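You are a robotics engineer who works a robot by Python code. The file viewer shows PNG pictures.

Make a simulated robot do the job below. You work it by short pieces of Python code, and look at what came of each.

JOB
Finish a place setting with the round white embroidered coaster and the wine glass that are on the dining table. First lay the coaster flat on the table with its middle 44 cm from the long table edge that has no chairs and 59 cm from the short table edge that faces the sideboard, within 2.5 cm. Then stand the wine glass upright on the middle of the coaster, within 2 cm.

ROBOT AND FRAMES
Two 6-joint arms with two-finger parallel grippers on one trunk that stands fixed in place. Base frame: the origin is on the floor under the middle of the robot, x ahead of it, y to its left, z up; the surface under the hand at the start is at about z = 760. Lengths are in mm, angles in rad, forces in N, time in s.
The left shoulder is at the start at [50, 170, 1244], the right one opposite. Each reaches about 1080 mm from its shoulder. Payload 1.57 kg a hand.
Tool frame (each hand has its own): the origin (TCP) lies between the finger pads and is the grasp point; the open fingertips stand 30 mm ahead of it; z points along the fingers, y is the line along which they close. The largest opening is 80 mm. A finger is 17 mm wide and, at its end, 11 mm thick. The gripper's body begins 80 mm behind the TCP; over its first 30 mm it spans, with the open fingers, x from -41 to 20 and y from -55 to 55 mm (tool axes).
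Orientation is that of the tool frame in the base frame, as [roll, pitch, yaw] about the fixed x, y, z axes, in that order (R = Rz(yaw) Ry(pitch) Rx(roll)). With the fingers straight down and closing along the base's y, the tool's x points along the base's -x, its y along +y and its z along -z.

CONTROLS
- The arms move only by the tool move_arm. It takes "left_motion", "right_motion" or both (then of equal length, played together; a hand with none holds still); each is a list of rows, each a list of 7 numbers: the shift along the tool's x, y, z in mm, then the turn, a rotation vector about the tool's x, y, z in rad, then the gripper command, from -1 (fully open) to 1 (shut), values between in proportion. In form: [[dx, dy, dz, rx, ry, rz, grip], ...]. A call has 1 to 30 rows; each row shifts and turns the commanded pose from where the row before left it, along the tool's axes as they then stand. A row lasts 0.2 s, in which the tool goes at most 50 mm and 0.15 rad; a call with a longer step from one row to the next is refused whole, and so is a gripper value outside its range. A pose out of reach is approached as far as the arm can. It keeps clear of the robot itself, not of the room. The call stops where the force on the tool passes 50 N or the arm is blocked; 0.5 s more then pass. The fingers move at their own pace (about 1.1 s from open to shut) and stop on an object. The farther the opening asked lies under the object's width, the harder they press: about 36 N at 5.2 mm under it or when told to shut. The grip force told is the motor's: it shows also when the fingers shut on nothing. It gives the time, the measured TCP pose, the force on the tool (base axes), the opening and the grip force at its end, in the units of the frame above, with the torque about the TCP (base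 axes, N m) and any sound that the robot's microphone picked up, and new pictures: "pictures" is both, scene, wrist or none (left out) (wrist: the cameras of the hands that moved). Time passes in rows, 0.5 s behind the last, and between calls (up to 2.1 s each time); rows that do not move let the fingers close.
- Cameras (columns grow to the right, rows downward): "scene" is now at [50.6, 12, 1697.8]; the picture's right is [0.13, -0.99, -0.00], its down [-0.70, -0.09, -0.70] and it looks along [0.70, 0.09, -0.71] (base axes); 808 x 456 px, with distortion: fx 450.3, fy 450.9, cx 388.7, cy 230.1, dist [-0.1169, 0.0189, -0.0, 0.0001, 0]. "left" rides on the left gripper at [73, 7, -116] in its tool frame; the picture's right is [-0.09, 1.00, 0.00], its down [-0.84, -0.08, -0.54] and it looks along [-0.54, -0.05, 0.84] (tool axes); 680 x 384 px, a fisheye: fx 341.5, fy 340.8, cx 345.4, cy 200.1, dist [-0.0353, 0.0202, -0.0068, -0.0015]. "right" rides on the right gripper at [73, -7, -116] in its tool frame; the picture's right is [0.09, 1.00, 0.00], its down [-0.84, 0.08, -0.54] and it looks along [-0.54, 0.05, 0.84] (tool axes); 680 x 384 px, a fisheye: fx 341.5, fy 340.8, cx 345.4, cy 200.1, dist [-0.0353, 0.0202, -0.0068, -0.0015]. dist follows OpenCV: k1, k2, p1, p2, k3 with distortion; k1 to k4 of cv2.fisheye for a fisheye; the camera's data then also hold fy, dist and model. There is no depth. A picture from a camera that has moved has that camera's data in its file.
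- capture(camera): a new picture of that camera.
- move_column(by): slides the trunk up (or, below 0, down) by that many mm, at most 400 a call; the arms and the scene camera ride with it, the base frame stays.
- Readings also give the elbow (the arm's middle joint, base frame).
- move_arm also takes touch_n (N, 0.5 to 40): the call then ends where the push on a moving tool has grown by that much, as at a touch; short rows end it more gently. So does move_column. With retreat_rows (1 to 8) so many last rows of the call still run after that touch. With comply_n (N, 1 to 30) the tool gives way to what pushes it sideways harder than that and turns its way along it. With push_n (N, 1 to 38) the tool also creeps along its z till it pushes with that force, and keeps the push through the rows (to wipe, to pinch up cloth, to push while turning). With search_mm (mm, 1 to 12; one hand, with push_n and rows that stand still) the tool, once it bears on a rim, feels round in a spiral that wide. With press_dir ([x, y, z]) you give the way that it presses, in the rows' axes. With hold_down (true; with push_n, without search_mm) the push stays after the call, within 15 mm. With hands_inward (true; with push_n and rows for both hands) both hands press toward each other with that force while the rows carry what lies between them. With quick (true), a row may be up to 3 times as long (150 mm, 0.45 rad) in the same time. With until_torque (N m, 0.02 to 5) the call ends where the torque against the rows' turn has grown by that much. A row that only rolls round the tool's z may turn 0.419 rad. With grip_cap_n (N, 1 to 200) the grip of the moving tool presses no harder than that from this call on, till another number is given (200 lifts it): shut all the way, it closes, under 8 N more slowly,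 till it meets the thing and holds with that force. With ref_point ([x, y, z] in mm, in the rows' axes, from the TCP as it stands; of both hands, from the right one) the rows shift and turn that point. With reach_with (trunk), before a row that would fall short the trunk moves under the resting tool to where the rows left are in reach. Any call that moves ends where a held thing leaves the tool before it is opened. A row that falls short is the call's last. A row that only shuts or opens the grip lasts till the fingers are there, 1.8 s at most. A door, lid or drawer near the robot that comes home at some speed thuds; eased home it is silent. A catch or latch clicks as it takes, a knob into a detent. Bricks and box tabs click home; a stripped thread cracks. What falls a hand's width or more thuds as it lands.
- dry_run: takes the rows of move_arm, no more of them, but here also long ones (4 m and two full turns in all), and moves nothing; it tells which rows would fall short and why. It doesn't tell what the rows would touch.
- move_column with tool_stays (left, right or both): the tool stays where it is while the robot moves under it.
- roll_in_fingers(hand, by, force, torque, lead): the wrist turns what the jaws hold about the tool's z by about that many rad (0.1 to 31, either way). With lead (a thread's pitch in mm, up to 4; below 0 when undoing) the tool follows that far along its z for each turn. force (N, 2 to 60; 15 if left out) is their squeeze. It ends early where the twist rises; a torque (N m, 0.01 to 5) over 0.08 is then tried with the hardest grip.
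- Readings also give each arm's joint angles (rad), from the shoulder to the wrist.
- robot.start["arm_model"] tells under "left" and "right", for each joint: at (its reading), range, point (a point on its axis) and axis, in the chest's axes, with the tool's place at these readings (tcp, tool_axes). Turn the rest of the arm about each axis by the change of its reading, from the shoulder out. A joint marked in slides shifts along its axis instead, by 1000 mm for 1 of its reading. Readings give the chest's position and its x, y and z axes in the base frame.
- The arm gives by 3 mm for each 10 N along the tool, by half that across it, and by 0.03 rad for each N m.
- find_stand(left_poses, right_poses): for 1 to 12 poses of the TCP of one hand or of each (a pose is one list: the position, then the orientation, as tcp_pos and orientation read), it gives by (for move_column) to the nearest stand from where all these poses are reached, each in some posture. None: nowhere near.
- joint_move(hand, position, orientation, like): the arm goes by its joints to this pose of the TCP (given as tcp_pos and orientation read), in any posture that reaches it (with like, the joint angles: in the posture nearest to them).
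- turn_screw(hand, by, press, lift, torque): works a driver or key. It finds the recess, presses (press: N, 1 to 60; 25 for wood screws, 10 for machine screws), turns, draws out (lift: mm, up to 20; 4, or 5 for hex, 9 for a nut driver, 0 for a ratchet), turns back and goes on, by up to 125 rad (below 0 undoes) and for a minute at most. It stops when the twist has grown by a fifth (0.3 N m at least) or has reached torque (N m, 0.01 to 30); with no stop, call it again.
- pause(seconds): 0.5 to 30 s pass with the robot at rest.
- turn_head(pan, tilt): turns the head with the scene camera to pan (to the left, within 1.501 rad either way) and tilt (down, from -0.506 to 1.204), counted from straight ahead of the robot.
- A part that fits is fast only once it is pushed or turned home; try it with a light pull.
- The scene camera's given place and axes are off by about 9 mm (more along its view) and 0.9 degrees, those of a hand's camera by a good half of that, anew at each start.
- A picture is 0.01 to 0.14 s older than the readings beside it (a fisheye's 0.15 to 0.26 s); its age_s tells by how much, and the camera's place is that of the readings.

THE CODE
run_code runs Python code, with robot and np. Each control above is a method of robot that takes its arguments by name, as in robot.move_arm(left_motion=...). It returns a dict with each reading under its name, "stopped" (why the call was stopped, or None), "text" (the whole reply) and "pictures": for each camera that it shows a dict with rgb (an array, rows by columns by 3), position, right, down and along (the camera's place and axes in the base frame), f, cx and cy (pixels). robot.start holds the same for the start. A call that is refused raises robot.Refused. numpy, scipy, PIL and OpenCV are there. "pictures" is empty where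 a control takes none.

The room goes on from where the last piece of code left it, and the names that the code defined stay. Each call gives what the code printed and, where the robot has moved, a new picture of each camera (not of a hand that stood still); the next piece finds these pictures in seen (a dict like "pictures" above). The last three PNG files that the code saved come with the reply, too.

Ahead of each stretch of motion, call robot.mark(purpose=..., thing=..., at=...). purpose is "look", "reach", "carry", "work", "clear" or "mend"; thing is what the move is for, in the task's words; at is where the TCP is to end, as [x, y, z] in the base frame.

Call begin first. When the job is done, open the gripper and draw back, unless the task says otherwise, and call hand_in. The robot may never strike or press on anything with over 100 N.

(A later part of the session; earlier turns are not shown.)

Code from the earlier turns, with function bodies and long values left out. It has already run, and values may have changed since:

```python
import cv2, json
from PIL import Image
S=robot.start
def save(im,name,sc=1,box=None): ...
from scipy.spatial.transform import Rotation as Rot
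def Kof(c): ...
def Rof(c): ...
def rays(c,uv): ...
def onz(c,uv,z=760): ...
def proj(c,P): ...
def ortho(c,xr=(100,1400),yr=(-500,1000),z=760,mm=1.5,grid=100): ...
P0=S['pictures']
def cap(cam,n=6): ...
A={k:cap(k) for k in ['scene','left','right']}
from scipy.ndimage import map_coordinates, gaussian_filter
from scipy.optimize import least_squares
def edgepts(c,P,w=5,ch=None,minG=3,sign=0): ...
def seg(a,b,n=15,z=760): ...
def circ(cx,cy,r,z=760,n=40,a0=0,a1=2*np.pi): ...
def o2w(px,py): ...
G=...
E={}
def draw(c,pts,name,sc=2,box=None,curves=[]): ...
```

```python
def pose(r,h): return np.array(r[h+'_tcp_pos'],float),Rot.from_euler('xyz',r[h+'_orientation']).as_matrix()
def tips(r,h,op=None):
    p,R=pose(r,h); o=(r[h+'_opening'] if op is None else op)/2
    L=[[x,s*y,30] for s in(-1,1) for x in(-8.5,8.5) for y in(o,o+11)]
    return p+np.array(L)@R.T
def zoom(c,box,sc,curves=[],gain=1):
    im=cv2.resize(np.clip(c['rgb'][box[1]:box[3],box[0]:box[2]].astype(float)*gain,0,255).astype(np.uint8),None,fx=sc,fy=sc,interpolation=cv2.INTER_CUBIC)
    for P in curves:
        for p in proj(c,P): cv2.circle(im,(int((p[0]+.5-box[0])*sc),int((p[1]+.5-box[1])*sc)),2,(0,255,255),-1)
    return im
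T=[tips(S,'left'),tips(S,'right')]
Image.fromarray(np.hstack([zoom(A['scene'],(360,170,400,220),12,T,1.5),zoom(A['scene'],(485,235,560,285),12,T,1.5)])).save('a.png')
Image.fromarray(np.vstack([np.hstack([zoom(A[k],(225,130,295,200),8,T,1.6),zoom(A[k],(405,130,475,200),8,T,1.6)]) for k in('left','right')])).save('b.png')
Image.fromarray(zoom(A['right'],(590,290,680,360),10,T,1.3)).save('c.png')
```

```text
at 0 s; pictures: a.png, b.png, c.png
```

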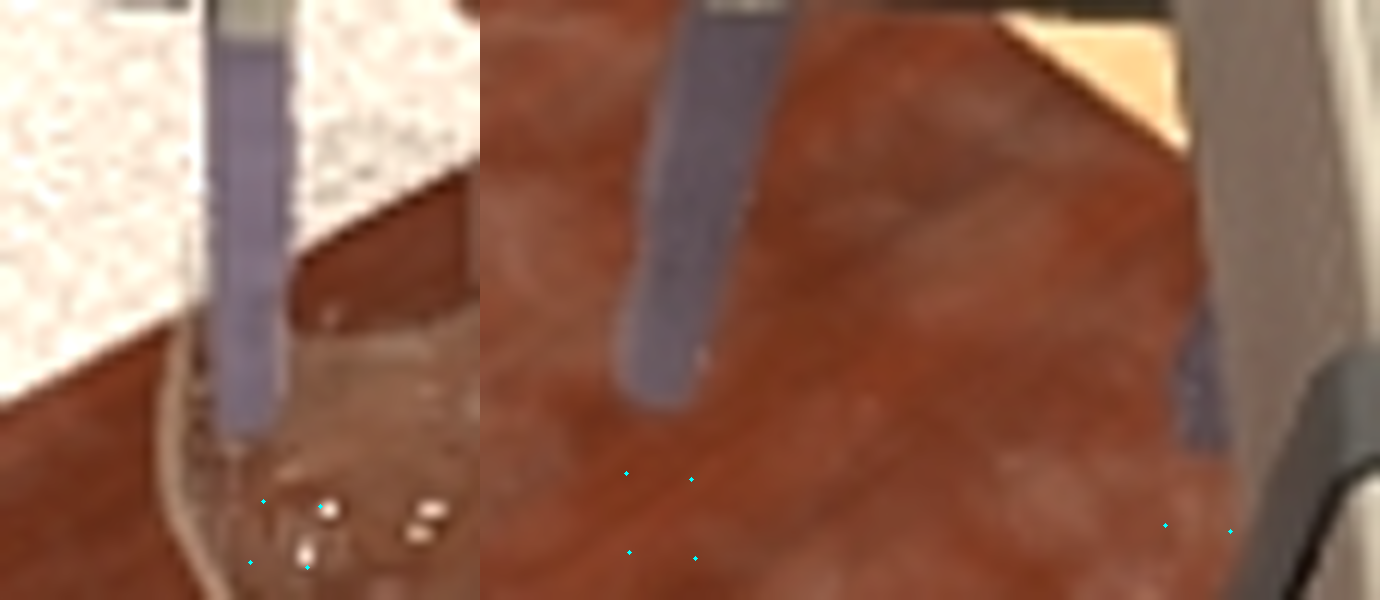

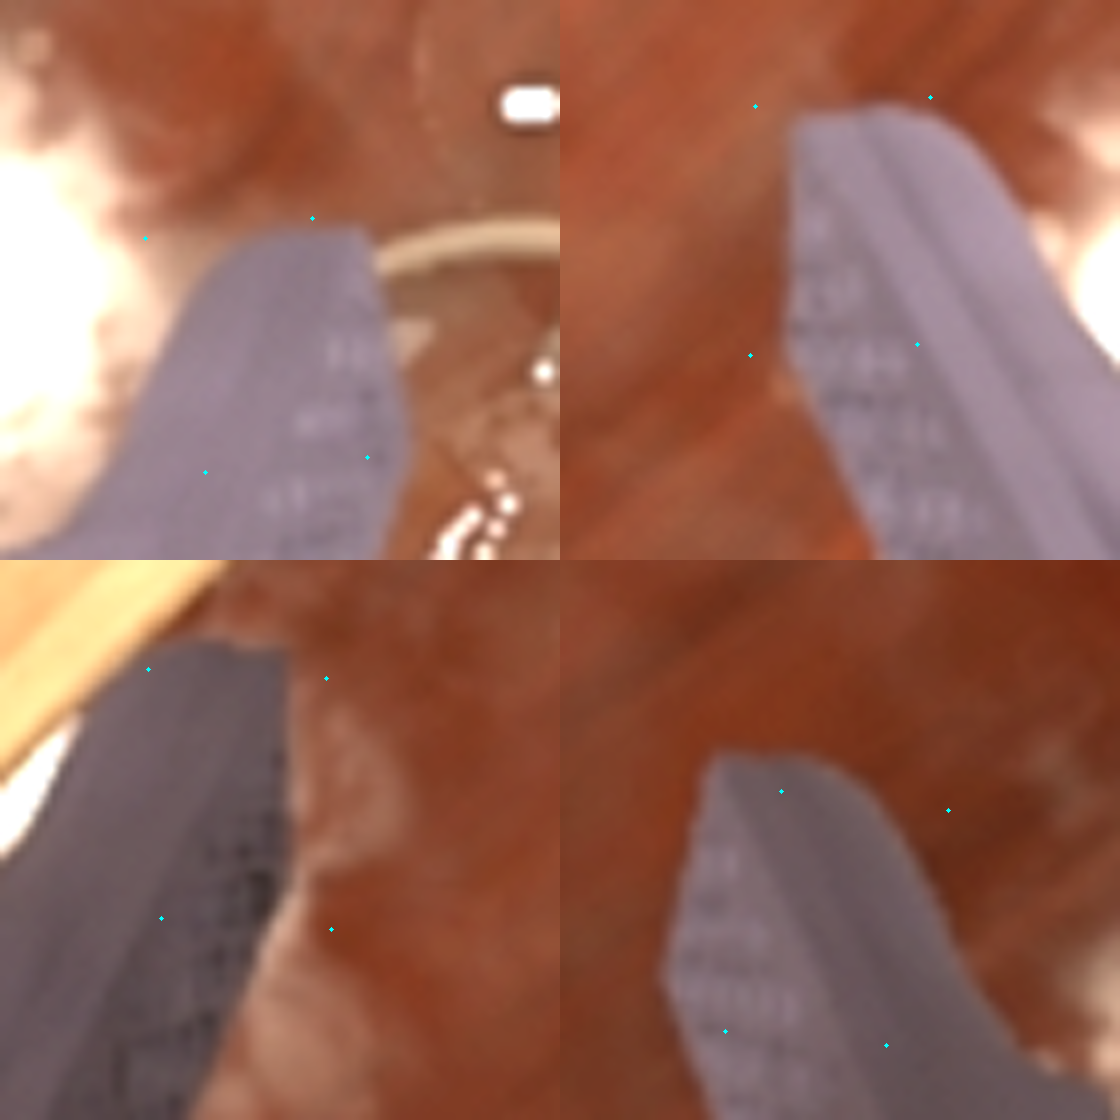

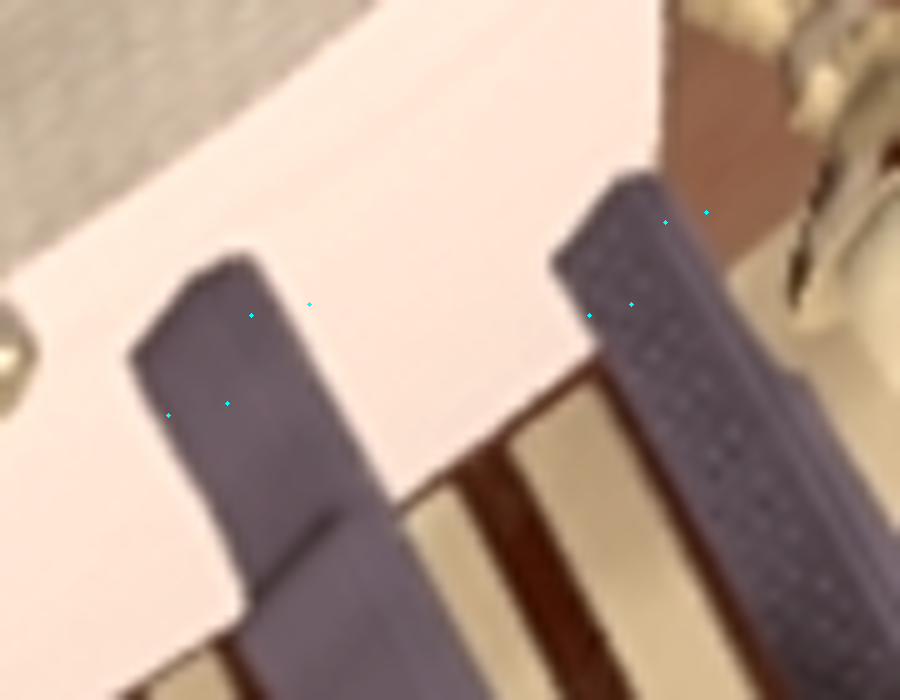

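```python
def corr(c,x):
    R=Rof(c); R2=R@Rot.from_rotvec(np.array(x[3:6])/1000).as_matrix(); d=dict(c)
    d['position']=np.array(c['position'])+R@np.array(x[:3]); d['right'],d['down'],d['along']=R2.T; return d
def tl(r,h,q): p,R=pose(r,h); return p+R@np.array(q,float)
FT=[('left',tl(S,'left',[0,-40,30]),(272.9,171.55),.7),('left',tl(S,'left',[0,40,30]),(432.8,158.55),.7),
    ('right',tl(S,'right',[0,-40,30]),(261.2,154.95),.7),('right',tl(S,'right',[0,40,30]),(420.4,167.45),.7),
    ('scene',tl(S,'left',[7.7,-45,30]),(379.5,206.6),.9),('scene',tl(S,'right',[7.7,45,30]),(499.1,268.8),.9),
    ('right',tl(S,'left',[0,40,30]),(648.6,311.3),1.2),('right',tl(S,'left',[0,-50,29]),(606.1,321.1),1.5)]
PT={'rc':{'scene':(407.5,178.0),'left':(321.0,305.4)},'mc':{'scene':(331.0,294.0),'right':(604.6,158.6)},'gf':{'scene':(389.6,247.9),'left':(307.0,139.3)}}
cams=['scene','left','right']
def unpack(x):
    return {k:x[6*i:6*i+6] for i,k in enumerate(cams)},x[18:]
def nrm(a): a=np.radians(a); return np.array([np.cos(a),np.sin(a)])
def res(x,verbose=False):
    X,y=unpack(x); zt,ang,dl,ds,ar,dr,am,dm,cx,cy,cr=y[:11]; C={k:corr(A[k],X[k]) for k in cams}; out=[]
    for k in cams:
        sp,sr=(6,10) if k=='scene' else (3,6)
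        out+=list(X[k][:3]/sp)+list(X[k][3:]/sr)
        for f,e in E[k].items():
            z={'long':zt-(12 if k=='scene' else 5),'short':zt-4,'co':zt+3}.get(f,zt+1)
            W=onz(C[k],e,z)[:,:2]
            if f=='long': r=W@nrm(ang)-dl; s=3 if k=='scene' else 1.5
            elif f=='short': r=W@nrm(ang-90)-ds; s=1.5
            elif f=='run': r=W@nrm(ar)-dr; s=.8
            elif f=='matR': r=W@nrm(am)-dm; s=1
            elif f=='co': r=np.hypot(W[:,0]-cx,W[:,1]-cy)-cr; s=.7
            else: continue
            if verbose: print(k,f,'%.2f %.2f'%(np.median(r),np.std(r)))
            r=np.sign(r)*np.sqrt(2*(np.sqrt(1+r*r)-1))
            out+=list(r/s*np.sqrt(3/len(r)))
    for k,P,uv,s in FT:
        r=proj(C[k],P)[0]-uv; out+=list(r/s)
        if verbose: print(k,'tip',r)
    for i,(f,o) in enumerate(PT.items()):
        for k,uv in o.items():
            r=proj(C[k],[*y[11+2*i:13+2*i],zt+1.5])[0]-uv; out+=list(r/.8)
            if verbose: print(k,f,r)
    out.append((zt-760)/10)
    return np.array(out)
x0=np.r_[np.zeros(18),760,45,320,865,45,890,-45,330,640,0,44,1175,95,693,228,871,116]
sol=least_squares(res,x0); res(sol.x,True); X,y=unpack(sol.x); sd=np.sqrt(np.diag(np.linalg.inv(sol.jac.T@sol.jac)))
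print(X); print(np.round(y,2).tolist()); print(sd[18:])
zt,ang,dl,ds=y[:4]; V=nrm(ang); U=-nrm(ang-90); corner=V*dl-U*ds
tgt=corner+440*V+590*U; print('corner',corner,'target',tgt)
uv_=lambda p:np.array([(np.array(p)[:2]-corner)@U,(np.array(p)[:2]-corner)@V])
print('coaster',uv_(y[8:10]),'matcorner',uv_(y[13:15]),'glass',uv_(y[15:17]),'runner',uv_(y[11:13]))
```

```text
scene long -4.14 0.86
scene short -0.13 0.81
scene run 0.20 0.32
scene matR 0.30 0.96
scene co -0.25 0.43
left long -0.37 0.18
left short -0.06 2.15
left run -0.15 0.12
left co 0.44 0.70
right long 1.07 1.61
right short 0.17 0.13
right run -0.03 0.31
right matR -0.40 0.80
right co -0.13 0.35
left tip [ 0.2 -0. ]
left tip [-0.4  0.1]
right tip [-0.1  0. ]
right tip [ 0.3 -0.1]
scene tip [ 0.4 -0.2]
scene tip [-0.   0.5]
right tip [0.4 0.5]
right tip [1.6 0.5]
scene rc [0.3 0.1]
left rc [ 0.2 -0. ]
scene mc [-0.1 -0.5]
right mc [-0.1 -0.3]
scene gf [0.1 0.2]
left gf [0.  0.1]
{'scene': array([ -5. ,   5. ,   8. , -17. ,  10.2,  12.4]), 'left': array([-3.2,  1.2, -2.5,  4.7,  3.3, -0.5]), 'right': array([ 2.8,  2.2, -3.8, -6.7,  1.8,  3.4])}
[753.9, 44.96, 311.94, 878.03, 45.2, 893.52, -45.07, 325.25, 639.62, -0.11, 44.54, 1177.87, 89.63, 701.65, 243.41, 871.79, 112.94]
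[1.7 0.3 3.3 3.7 0.2 2.6 0.3 3.3 1.  0.8 0.3 3.9 1.8 1.6 2.1 1.7 1.1]
corner [ 841.2 -400.8] target [735.6 327.5]
coaster [426.  140.6] matcorner [554.4 356.5] glass [341.9 384.7] runner [109.1 584.8]
at 0 s; pictures: none, as the robot has not moved
```

```python
C={k:corr(A[k],X[k]) for k in cams}
gl=y[15:17].copy()
rim=np.array([(190,945),(290,995),(380,1005),(470,988),(525,960),(437,665),(290,635),(370,645),(480,697)])/5-.5+[210,90]
r=least_squares(lambda p:np.hypot(*(onz(C['left'],rim,p[0])[:,:2]-gl).T)-p[1],[960,32]); print('rim z,r',r.x,r.fun)
def sil(c,uv):
    d=rays(c,uv); p=c['position']; out=[]
    for dd in d:
        t=((gl-p[:2])@dd[:2])/(dd[:2]@dd[:2]); q=p+t*dd; out.append([q[2]-zt,np.hypot(*(q[:2]-gl))])
    return np.array(out)
s=np.array([(198,280),(401,280),(208,222),(390,205),(380,155),(215,345),(385,335),(293,450),(312,450),(218,528),(385,528)])/6-.5+[340,160]
print(sil(C['scene'],s))
prof=[(0,37),(10,6),(30,4),(60,4),(85,5),(95,15),(105,28),(120,37),(140,40),(170,37),(r.x[0]-zt,r.x[1])]
cur=[circ(*gl,rr,zt+h,24) for h,rr in prof]
Image.fromarray(np.hstack([zoom(C['scene'],(360,165,420,265),9,cur,1.4),zoom(C['left'],(220,100,370,325),4,cur,1.2)])).save('a.png')
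print(robot.dry_run(left_motion=[[0,0,230,0,0,0,-1]])['text'])
print(robot.dry_run(left_motion=[[0,0,30,0,0,0,-1]])['text'])
print(robot.dry_run(left_motion=[[0,0,5,0,0,0,-1]])['text'])
print(robot.dry_run(left_motion=[[150,-170,0,0,0,0,-1]])['text'])
```

```text
rim z,r [968.4  34.1] [ 0.7  0.7 -0.1 -0.8 -0.7  0.2  1.   0.2 -1.2]
[[162.2  43.1]
 [162.   41.8]
 [194.2  38.1]
 [203.3  36.2]
 [229.6  31.6]
 [123.5  36.9]
 [129.4  35.8]
 [ 56.3   3.6]
 [ 56.3   4.9]
 [  5.9  38.2]
 [  6.   38.6]]
left hand would fall short: row 1 (row 1: the arm can't take that pose from this posture; short by 230.0 mm and 0.0 rad; no clear posture reaches the last pose from here; with reach_with the robot looks for a place from which the rows are in reach)
left hand would fall short: row 1 (row 1: the arm can't take that pose from this posture; short by 30.0 mm and 0.0 rad; no clear posture reaches the last pose from here; with reach_with the robot looks for a place from which the rows are in reach)
left hand would fall short: row 1 (row 1: the arm can't take that pose from this posture; short by 5.0 mm and 0.0 rad; no clear posture reaches the last pose from here; with reach_with the robot looks for a place from which the rows are in reach)
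every row is in reach
at 0 s; pictures: scene, a.png
```

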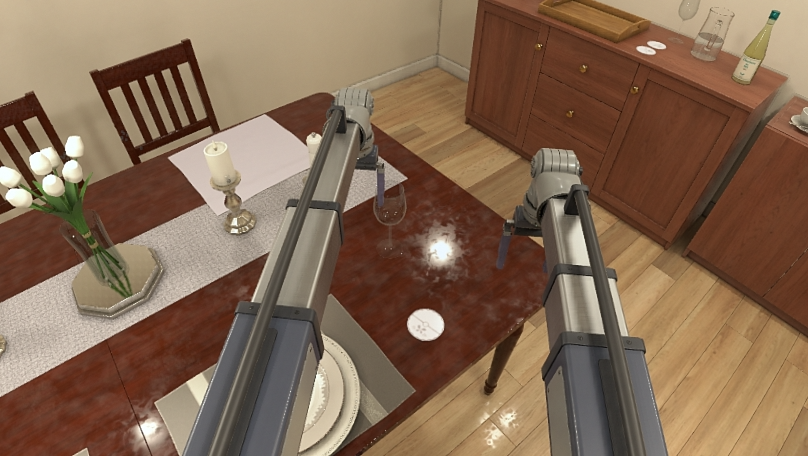

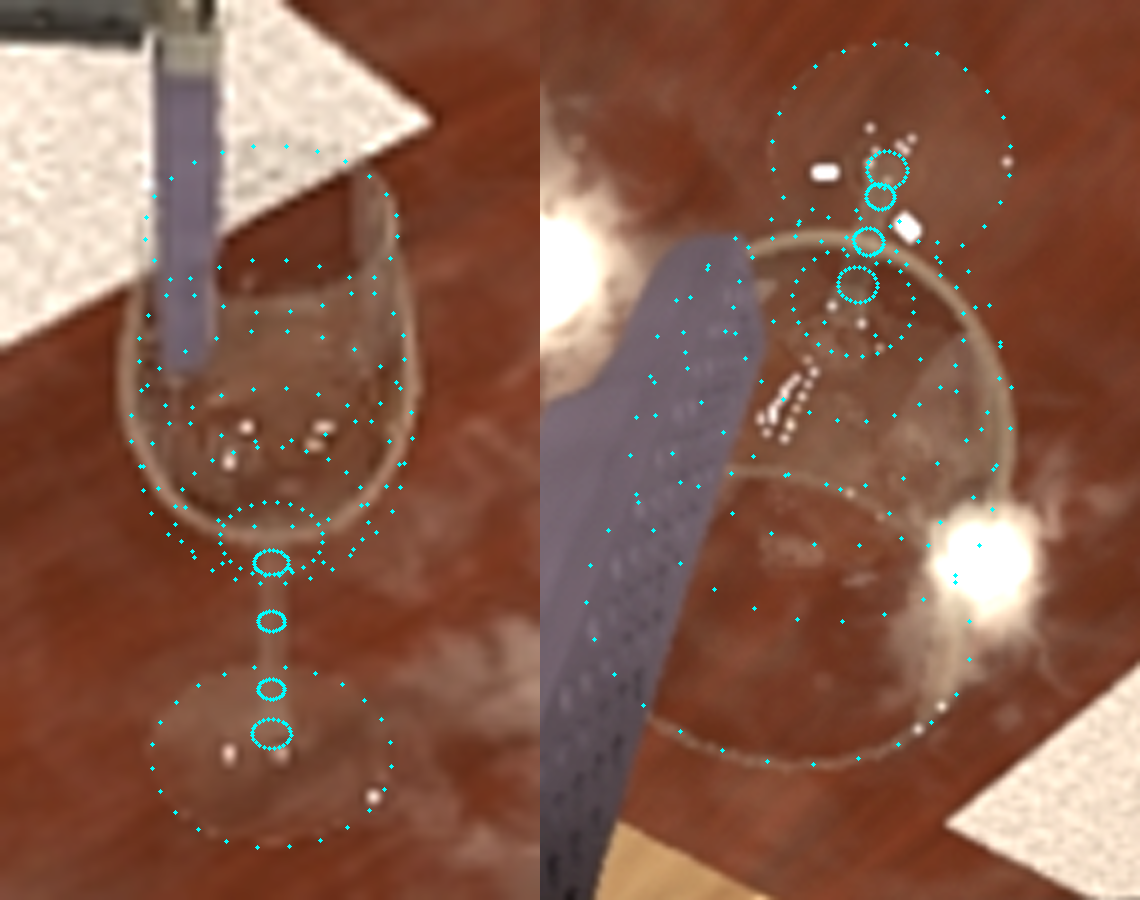

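```python
robot.mark(purpose="look",thing="long table edge and place setting",at=[793.8,170.2,1021.7])
r=robot.turn_head(pan=0.4,tilt=0.95); print(r['text'])
B=cap('scene',4); Bc=corr(B,X['scene'])
def w(u,v,z=None): return np.r_[corner+u*U+v*V, zt if z is None else z]
edges=[np.array([w(u,0) for u in range(0,1500,20)]),np.array([w(0,v) for v in range(0,1200,20)]),circ(*y[8:10],44.5,zt+3),circ(*tgt,44.5,zt),circ(*gl,38,zt)]
draw(Bc,[],'a.png',2,curves=edges)
```

```text
t: 1.2
left_tcp_pos: [793.6, 169.7, 1021.7]
left_orientation: [-3.141, -0.002, -3.141]
left_ft_force: [0.9, 0.7, 0.3]
left_ft_torque: [0.0, 0.0, -0.03]
left_opening: 80.0
left_finger_force: 0.0
left_joint angles: [0.0, 0.0, 0.155, 0.187, 0.0, -1.571, 0.0]
left_elbow: [692.7, 168.8, 1243.2]
right_tcp_pos: [639.9, -179.6, 1022.8]
right_orientation: [-3.141, -0.002, 3.141]
right_ft_force: [0.4, 0.1, 0.3]
right_ft_torque: [-0.02, 0.0, 0.0]
right_opening: 80.0
right_finger_force: 0.1
right_joint angles: [0.017, 0.0, 0.079, 0.11, 0.0, -1.571, -0.017]
right_elbow: [538.2, -180.2, 1244.0]
trunk travel left (down, up): [-749.0, 221.0]
chest position: [0.1, 1.3, 1243.8]
chest axes: [[1.0, 0.0, -0.0007], [0.0, 1.0, 0.0], [0.0007, 0.0, 1.0]]
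head pan, tilt: [0.398, 0.951]
at 1 s; pictures: scene, a.png
```

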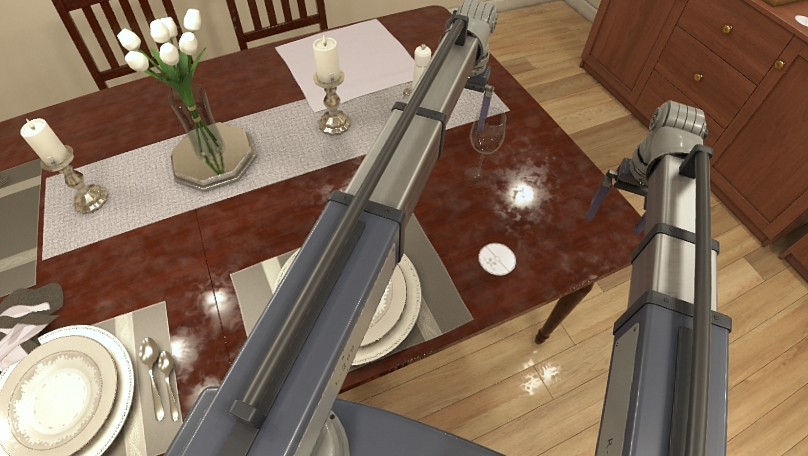

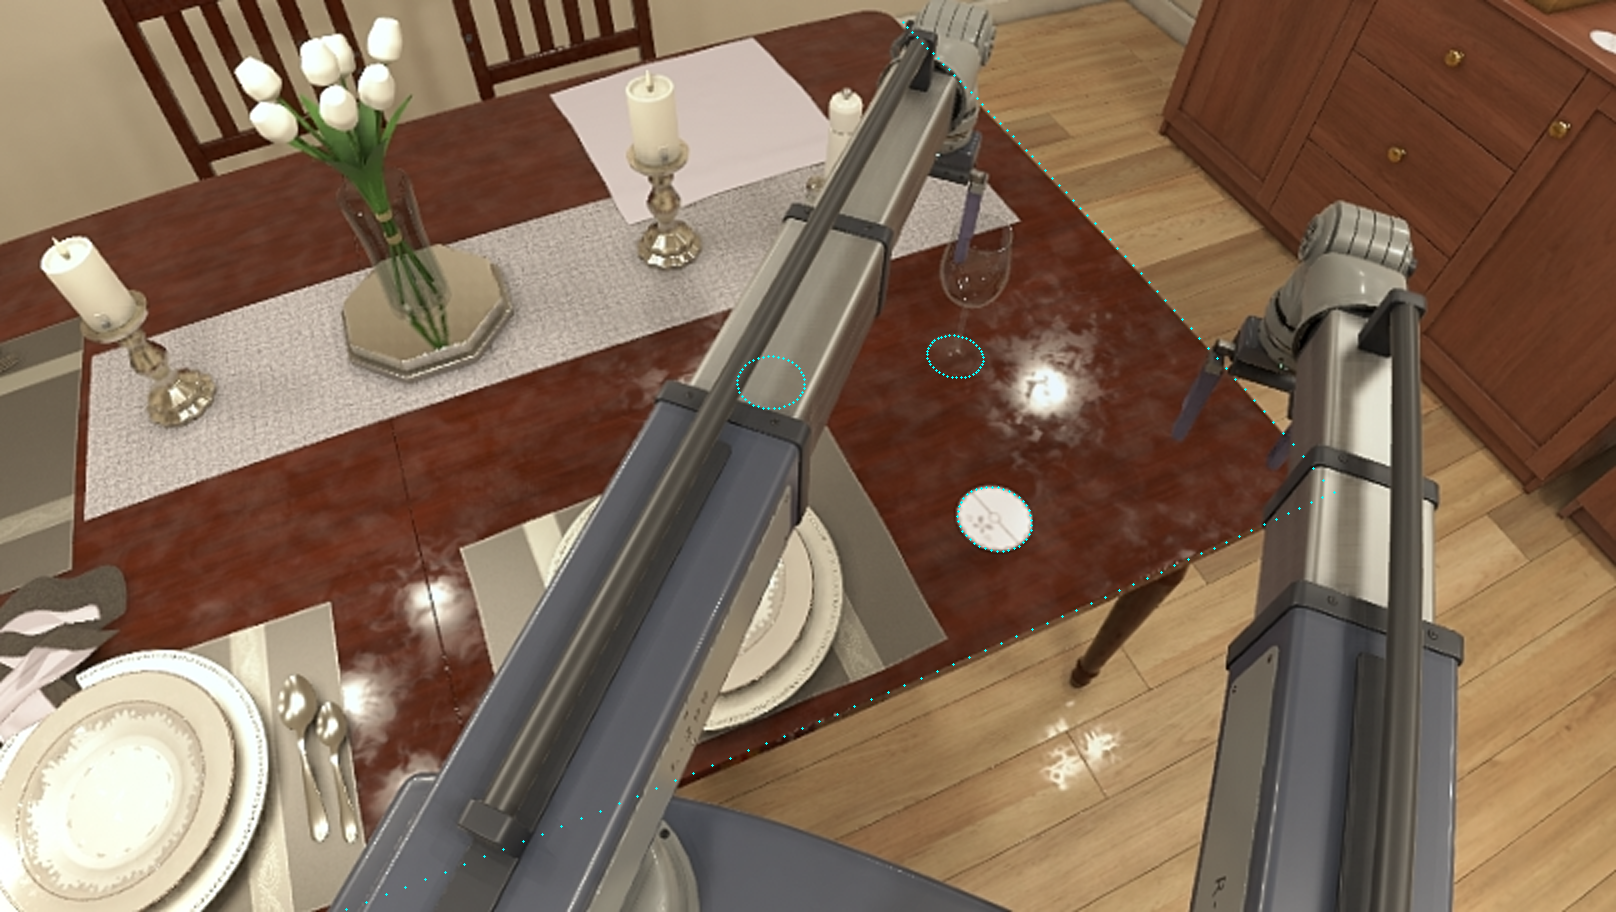

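```python
Image.fromarray(zoom(B,(130,350,530,456),4,[],1.3)).save('a.png')
pp=np.array([(412,778),(436,773),(345,885),(675,797),(850,850),(1000,908)])/2-.25
for z in (1170,1135,1100,1060):
    W=onz(Bc,pp,z); print(z,W[:,:2].round(0).tolist(),[round(uv_(q)[1]) for q in W])
Image.fromarray(ortho(Bc,xr=(-100,1100),yr=(-400,1000),z=zt,mm=1.2)).save('b.png')
Image.fromarray(zoom(C['right'],(520,0,680,170),6,[],1)).save('c.png')
```

```text
1170 [[78.0, 275.0], [86.0, 264.0], [14.0, 277.0], [127.0, 134.0], [137.0, 35.0], [137.0, -48.0]] [-62, -64, -106, -127, -190, -249]
1135 [[81.0, 292.0], [90.0, 280.0], [12.0, 294.0], [134.0, 141.0], [144.0, 35.0], [144.0, -54.0]] [-48, -51, -95, -118, -185, -248]
1100 [[84.0, 308.0], [93.0, 296.0], [11.0, 311.0], [140.0, 147.0], [151.0, 35.0], [151.0, -60.0]] [-34, -37, -85, -109, -180, -247]
1060 [[88.0, 327.0], [98.0, 314.0], [9.0, 330.0], [148.0, 155.0], [159.0, 35.0], [159.0, -66.0]] [-18, -21, -72, -98, -175, -246]
at 1 s; pictures: a.png, b.png, c.png
```

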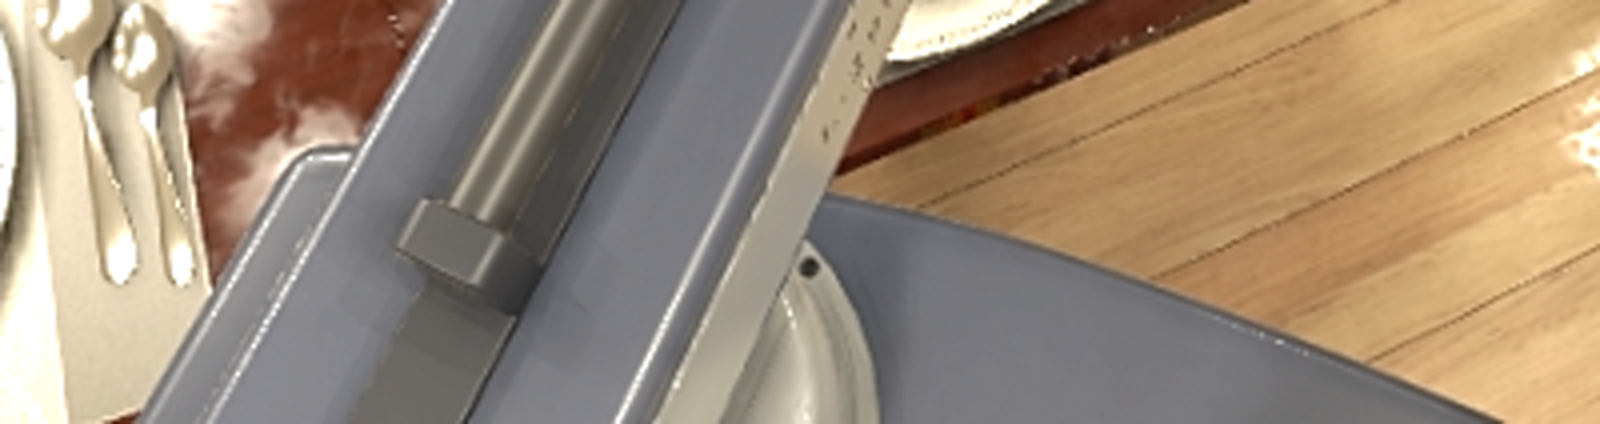

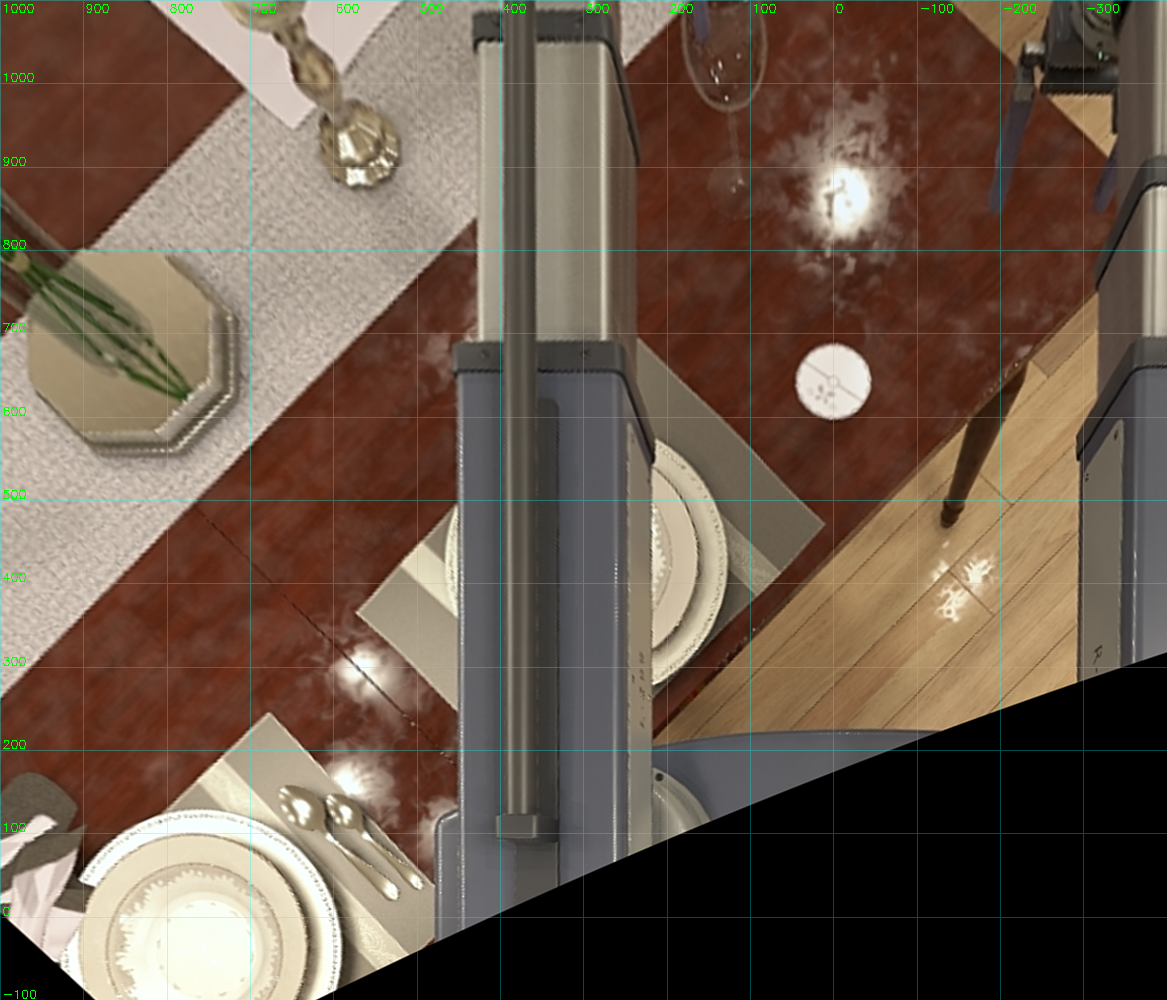

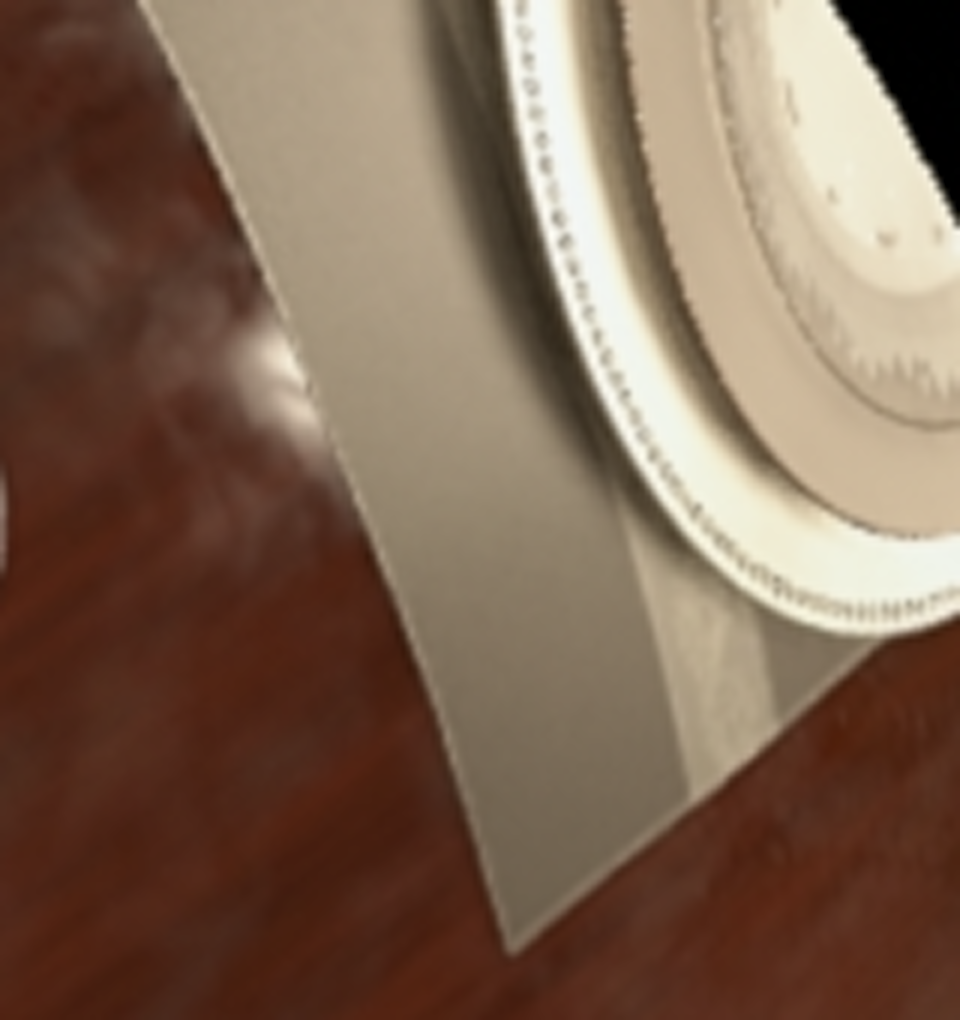

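```python
from scipy.spatial.transform import Slerp
def Rz(a): return Rot.from_euler('z',a,degrees=True).as_matrix()
def Rtool(yaw,phi=90):
    c,s=np.cos(np.radians(phi)),np.sin(np.radians(phi))
    z=np.array([c,0,-s]); yy=np.array([0,1.,0]); return Rz(yaw)@np.c_[np.cross(yy,z),yy,z]
def rows_from(p,R,poses,grips):
    out=[]
    for (q,Q),g in zip(poses,grips):
        out.append([*(R.T@(q-p)),*Rot.from_matrix(R.T@Q).as_rotvec(),float(g)]); p,R=q,Q
    return np.array(out).tolist()
def ease(n): t=np.arange(1,n+1)/n; return 0.5*(t*t*(3-2*t))+0.5*(0.5-0.5*np.cos(np.pi*t))
def g_of(op): return 1-2*op/80
def brief(r,h='left'):
    print('stopped',r['stopped'],'t',r['t']); 
    for k in ['tcp_pos','orientation','ft_force','ft_torque','opening','finger_force','joint angles']: print(' ',k,r[h+'_'+k] if not isinstance(r[h+'_'+k],np.ndarray) else r[h+'_'+k].tolist())
    print('  chest',r['chest position'])
co=y[8:10].copy(); cur=r
p,R=pose(cur,'left'); pr,Rr=pose(cur,'right'); n=10; e=ease(n)
R=Rtool(0); Rr=Rtool(0)
L=rows_from(p,R,[(np.r_[p[:2]+(co-p[:2])*s,p[2]],Rtool(-45*s)) for s in e],[-1+1.1*s for s in e])
RR=rows_from(pr,Rr,[(np.r_[pr[:2]+(np.array([490,-280])-pr[:2])*s,pr[2]],Rtool(-14*s)) for s in e],[-1]*n)
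d=robot.dry_run(left_motion=L,right_motion=RR)['text']; print(d)
if 'every row' in d:
    robot.mark(purpose="reach",thing="round white embroidered coaster",at=[*co,zt+33])
    cur=robot.move_arm(left_motion=L,right_motion=RR); print(cur['text'])
```

```text
every row is in reach
t: 4.1
left_tcp_pos: [637.2, -1.0, 1023.7]
left_orientation: [3.139, -0.002, 2.352]
left_ft_force: [-0.6, 0.0, 0.0]
left_ft_torque: [-0.06, -0.01, 0.02]
left_opening: 36.8
left_finger_force: 0.2
left_joint angles: [-0.283, 0.0, 0.091, 0.122, -0.005, -1.571, -0.508]
left_elbow: [545.4, 27.0, 1244.9]
right_tcp_pos: [489.9, -280.9, 1022.8]
right_orientation: [3.138, -0.001, 2.895]
right_ft_force: [-0.7, -0.6, 0.2]
right_ft_torque: [-0.05, 0.03, -0.06]
right_opening: 80.0
right_finger_force: 0.2
right_joint angles: [0.248, 0.0, 0.01, 0.042, 0.003, -1.571, -0.002]
right_elbow: [394.1, -257.7, 1245.1]
left joints allow a turn about the tool's z of: [2.443, -3.491]
right joints allow a turn about the tool's z of: [2.967, -2.967]
trunk travel left (down, up): [-749.0, 221.0]
chest position: [-0.4, 0.8, 1243.8]
chest axes: [[1.0, 0.0, -0.0003], [0.0, 1.0, 0.0004], [0.0003, -0.0004, 1.0]]
head pan, tilt: [0.398, 0.951]
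at 4 s; pictures: scene, right, left
```

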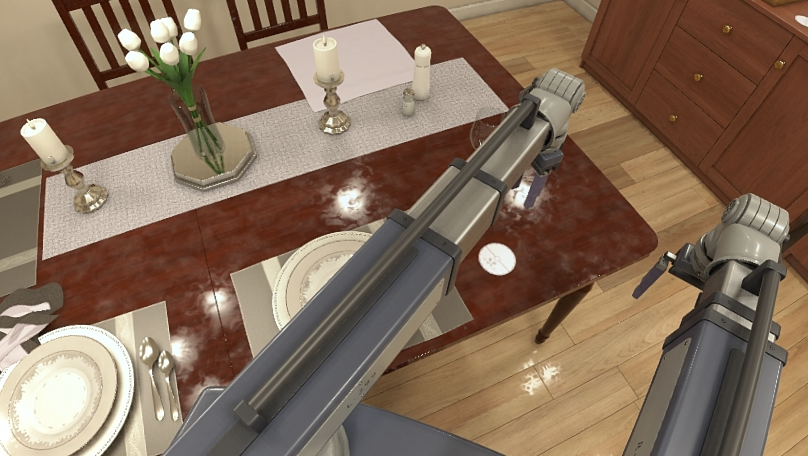

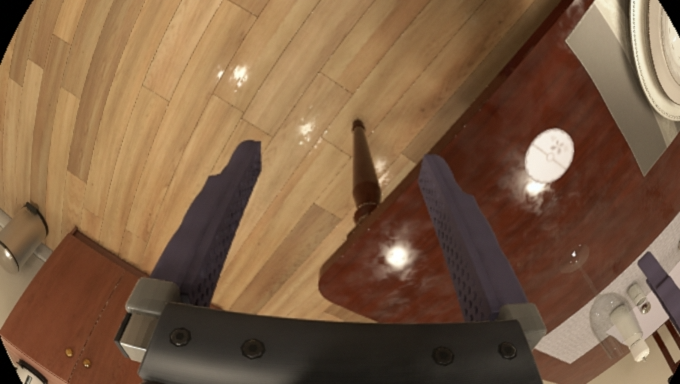

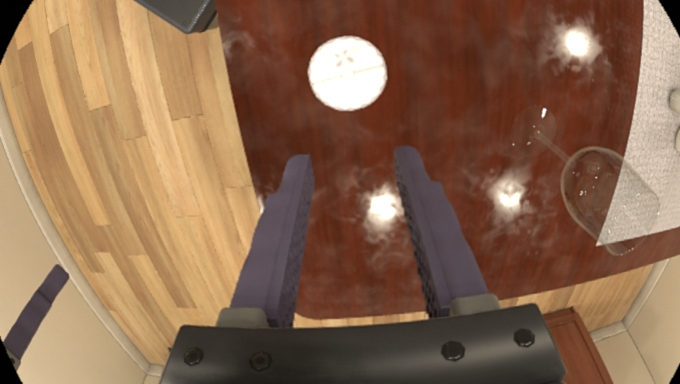

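```python
A1={k:corr(cap(k,4),X[k]) for k in cams}
def fitco(c,guess,w=5,z=None,show=True):
    z=zt+3 if z is None else z
    e=edgepts(c,circ(*guess,44.5,z,60),w=w,minG=8); W=onz(c,e,z)[:,:2]
    r=least_squares(lambda p:np.hypot(*(W-p[:2]).T)-p[2],[*guess,44.5],loss='cauchy',f_scale=.7); 
    if show: print('coaster',r.x,'n',len(e),'uv',uv_(r.x))
    return r.x
for k in cams: fitco(A1[k],co,3)
e=edgepts(A1['left'],np.array([w(u,0) for u in range(300,480,10)]),w=5); print('long v',np.array([uv_(q)[1] for q in onz(A1['left'],e,zt-3)]))
e=edgepts(A1['left'],np.array([w(0,v) for v in range(100,200,10)]),w=5); print('short u',np.array([uv_(q)[0] for q in onz(A1['left'],e,zt-3)]))
robot.mark(purpose="reach",thing="round white embroidered coaster",at=[*co,zt+33])
cur=robot.move_column(by=-218); brief(cur)
```

```text
coaster [640.5   0.4  44.4] n 60 uv [425.7 141.5]
coaster [640.6  -1.8  44.6] n 60 uv [424.1 140.1]
coaster [639.1  -2.4  44.1] n 60 uv [424.7 138.6]
long v [-0.8 -0.9 -0.9 -0.6 -1.  -0.9 -0.8 -0.9 -0.8 -0.9 -0.9 -0.9 -1.  -0.9 -0.8 -0.8 -0.9 -1.3]
short u [-4.2 -4.6 -5.3 -5.5 -4.9 -4.8 -5.4 -5.5 -5.2 -4.5]
stopped None t 6.9
  tcp_pos [639.1, -0.5, 803.8]
  orientation [3.139, -0.004, 2.361]
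  ft_force [-0.9, 0.2, -0.1]
  ft_torque [-0.02, -0.01, 0.0]
  opening 36.0
  finger_force 0.0
  joint angles [-0.283, 0.0, 0.091, 0.122, -0.005, -1.571, -0.499]
  chest [0.4, 0.6, 1024.8]
at 7 s; pictures: scene, right, left
```

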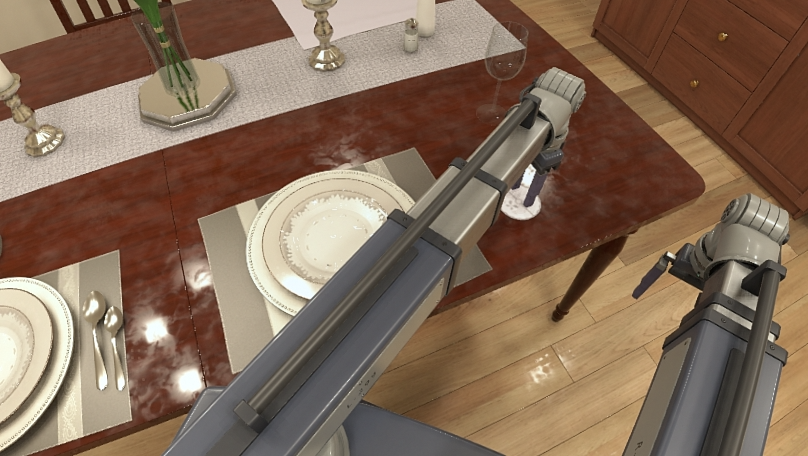

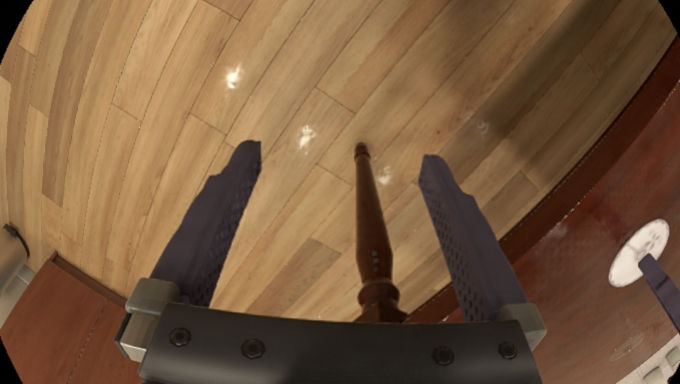

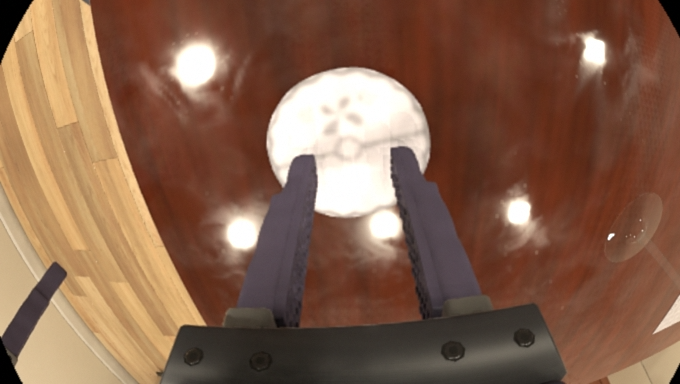

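```python
A2={k:corr(cap(k,4),X[k]) for k in cams}
for z in (zt+1,zt+3,zt+5): fitco(A2['left'],co,6,z)
robot.mark(purpose="reach",thing="round white embroidered coaster",at=[*co,zt+33])
cur=robot.move_column(by=-21,touch_n=2.5); print(cur['text'])
```

```text
coaster [639.   -1.2  44.4] n 52 uv [425.6 139.4]
coaster [638.4  -0.6  43.9] n 51 uv [426.5 139.4]
coaster [637.9   0.1  43.4] n 48 uv [427.3 139.5]
t: 8.6
left_tcp_pos: [639.0, -0.4, 791.2]
left_orientation: [-3.141, 0.003, 2.363]
left_ft_force: [-0.8, -1.0, 6.6]
left_ft_torque: [-0.03, 0.02, -0.02]
left_opening: 36.0
left_finger_force: 0.0
left_joint angles: [-0.279, 0.0, 0.091, 0.122, 0.002, -1.569, -0.501]
left_elbow: [543.6, 27.0, 1015.1]
right_tcp_pos: [488.8, -280.7, 791.0]
right_orientation: [3.136, 0.001, 2.895]
right_ft_force: [-0.1, -1.0, -0.5]
right_ft_torque: [-0.01, -0.02, 0.02]
right_opening: 80.0
right_finger_force: 0.0
right_joint angles: [0.248, 0.0, 0.012, 0.042, 0.003, -1.571, -0.002]
right_elbow: [394.6, -259.1, 1011.0]
trunk travel left (down, up): [-517.0, 453.0]
chest position: [-0.6, 0.2, 1011.1]
chest axes: [[1.0, 0.0, 0.0002], [0.0, 1.0, 0.0004], [-0.0002, -0.0004, 1.0]]
head pan, tilt: [0.398, 0.951]
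stopped: the force on the tool changed by as much as was asked; the commanded pose is now the measured one
at 9 s; pictures: scene, right, left
```

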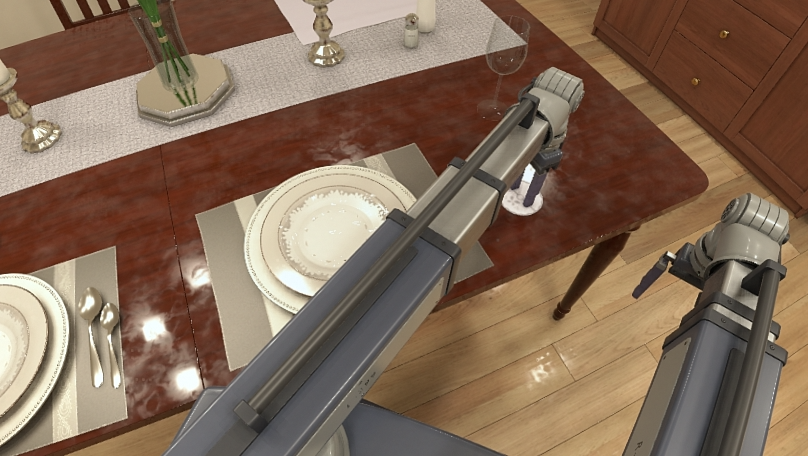

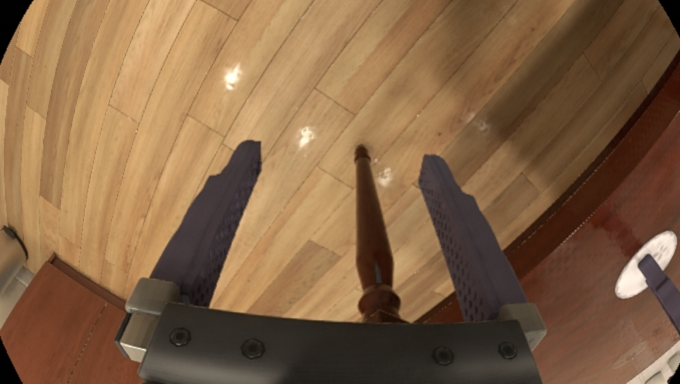

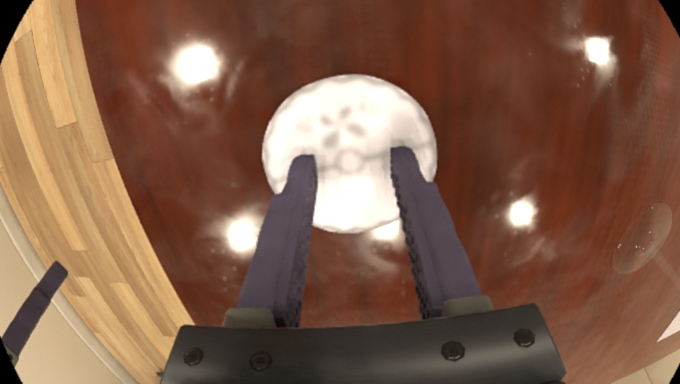

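```python
from scipy.interpolate import CubicSpline
p,R=pose(cur,'left'); s0=uv_(p)
kn=np.array([s0,[455,240],[484,345],[505,402],[545,431],[590,440]])
dd=np.r_[0,np.cumsum(np.linalg.norm(np.diff(kn,axis=0),axis=1))]; sp=CubicSpline(dd,kn,bc_type='natural')
pts=sp(np.linspace(0,dd[-1],400)); sl=np.r_[0,np.cumsum(np.linalg.norm(np.diff(pts,axis=0),axis=1))]
path=lambda s:np.array([np.interp(s,sl,pts[:,0]),np.interp(s,sl,pts[:,1])])
dm=np.hypot(np.maximum(554.4-pts[:,0],0),np.maximum(pts[:,1]-356.5,0)); dg=np.linalg.norm(pts-uv_(gl),axis=1)
print('len',sl[-1],'min to mat',dm.min(),'min to glass',dg.min())
def slide(sa,sb,n):
    P=[w(*path(sa+(sb-sa)*s),0) for s in ease(n)]
    return rows_from(w(*path(sa),0),Rtool(-45),[(q,Rtool(-45)) for q in P],[0.1]*n)
L=slide(0,80,8); print(robot.dry_run(left_motion=L)['text'])
robot.mark(purpose="carry",thing="round white embroidered coaster",at=[*tgt,p[2]])
cur=robot.move_arm(left_motion=L); brief(cur)
c=corr(cap('left',2),X['left']); p,R=pose(cur,'left'); print('tcp uv',uv_(p)); fitco(c,p[:2],10,zt+1)
```

```text
len 370.3581347955001 min to mat 65.202657479991 min to glass 147.429263438784
every row is in reach
stopped None t 10.6
  tcp_pos [678.2, 69.3, 791.5]
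  orientation [-3.141, 0.003, 2.363]
  ft_force [-0.8, -0.8, 3.0]
  ft_torque [-0.03, 0.01, 0.02]
  opening 36.0
  finger_force 0.1
  joint angles [-0.157, 0.0, 0.103, 0.133, 0.002, -1.569, -0.625]
  chest [-0.3, 0.3, 1011.4]
tcp uv [447.8 216.9]
coaster [681.3  69.1  45.3] n 50 uv [445.5 219. ]
at 11 s; pictures: scene, left
```

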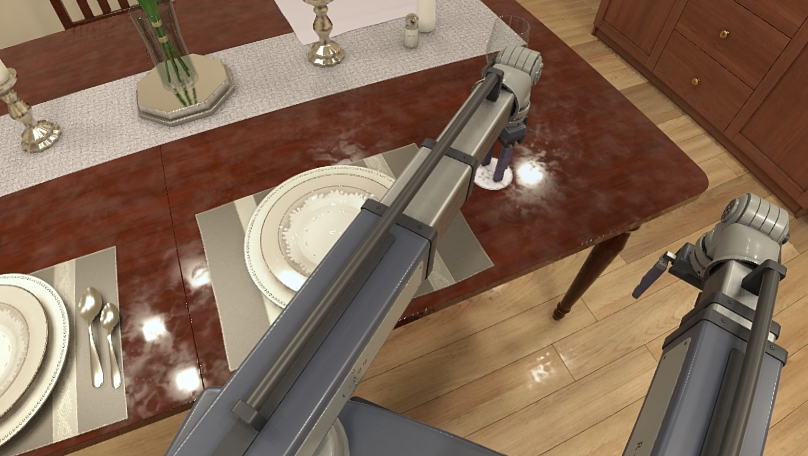

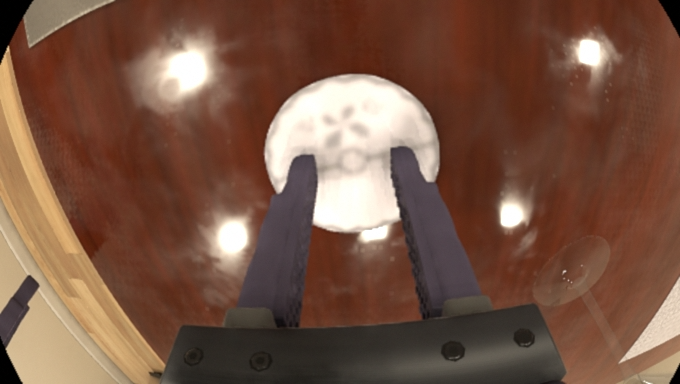

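```python
A3={k:cap(k,4) for k in ['left','scene']}
L=slide(80,sl[-1],20); print(robot.dry_run(left_motion=L)['text'])
cur=robot.move_arm(left_motion=L); brief(cur)
A4={k:cap(k,4) for k in ['left','scene']}
c=corr(A4['left'],X['left']); p,R=pose(cur,'left'); print('tcp uv',uv_(p)); fitco(c,p[:2],10,zt+1)
```

```text
every row is in reach
stopped None t 15.0
  tcp_pos [736.2, 329.7, 791.8]
  orientation [-3.141, 0.004, 2.361]
  ft_force [0.4, -1.3, 4.3]
  ft_torque [-0.02, 0.03, 0.0]
  opening 35.8
  finger_force 0.0
  joint angles [0.23, 0.0, 0.138, 0.166, 0.002, -1.569, -1.011]
  chest [-0.3, 0.5, 1011.4]
tcp uv [591.1 442. ]
coaster [736.7 328.1  45.3] n 50 uv [589.6 441.2]
at 15 s; pictures: scene, left
```

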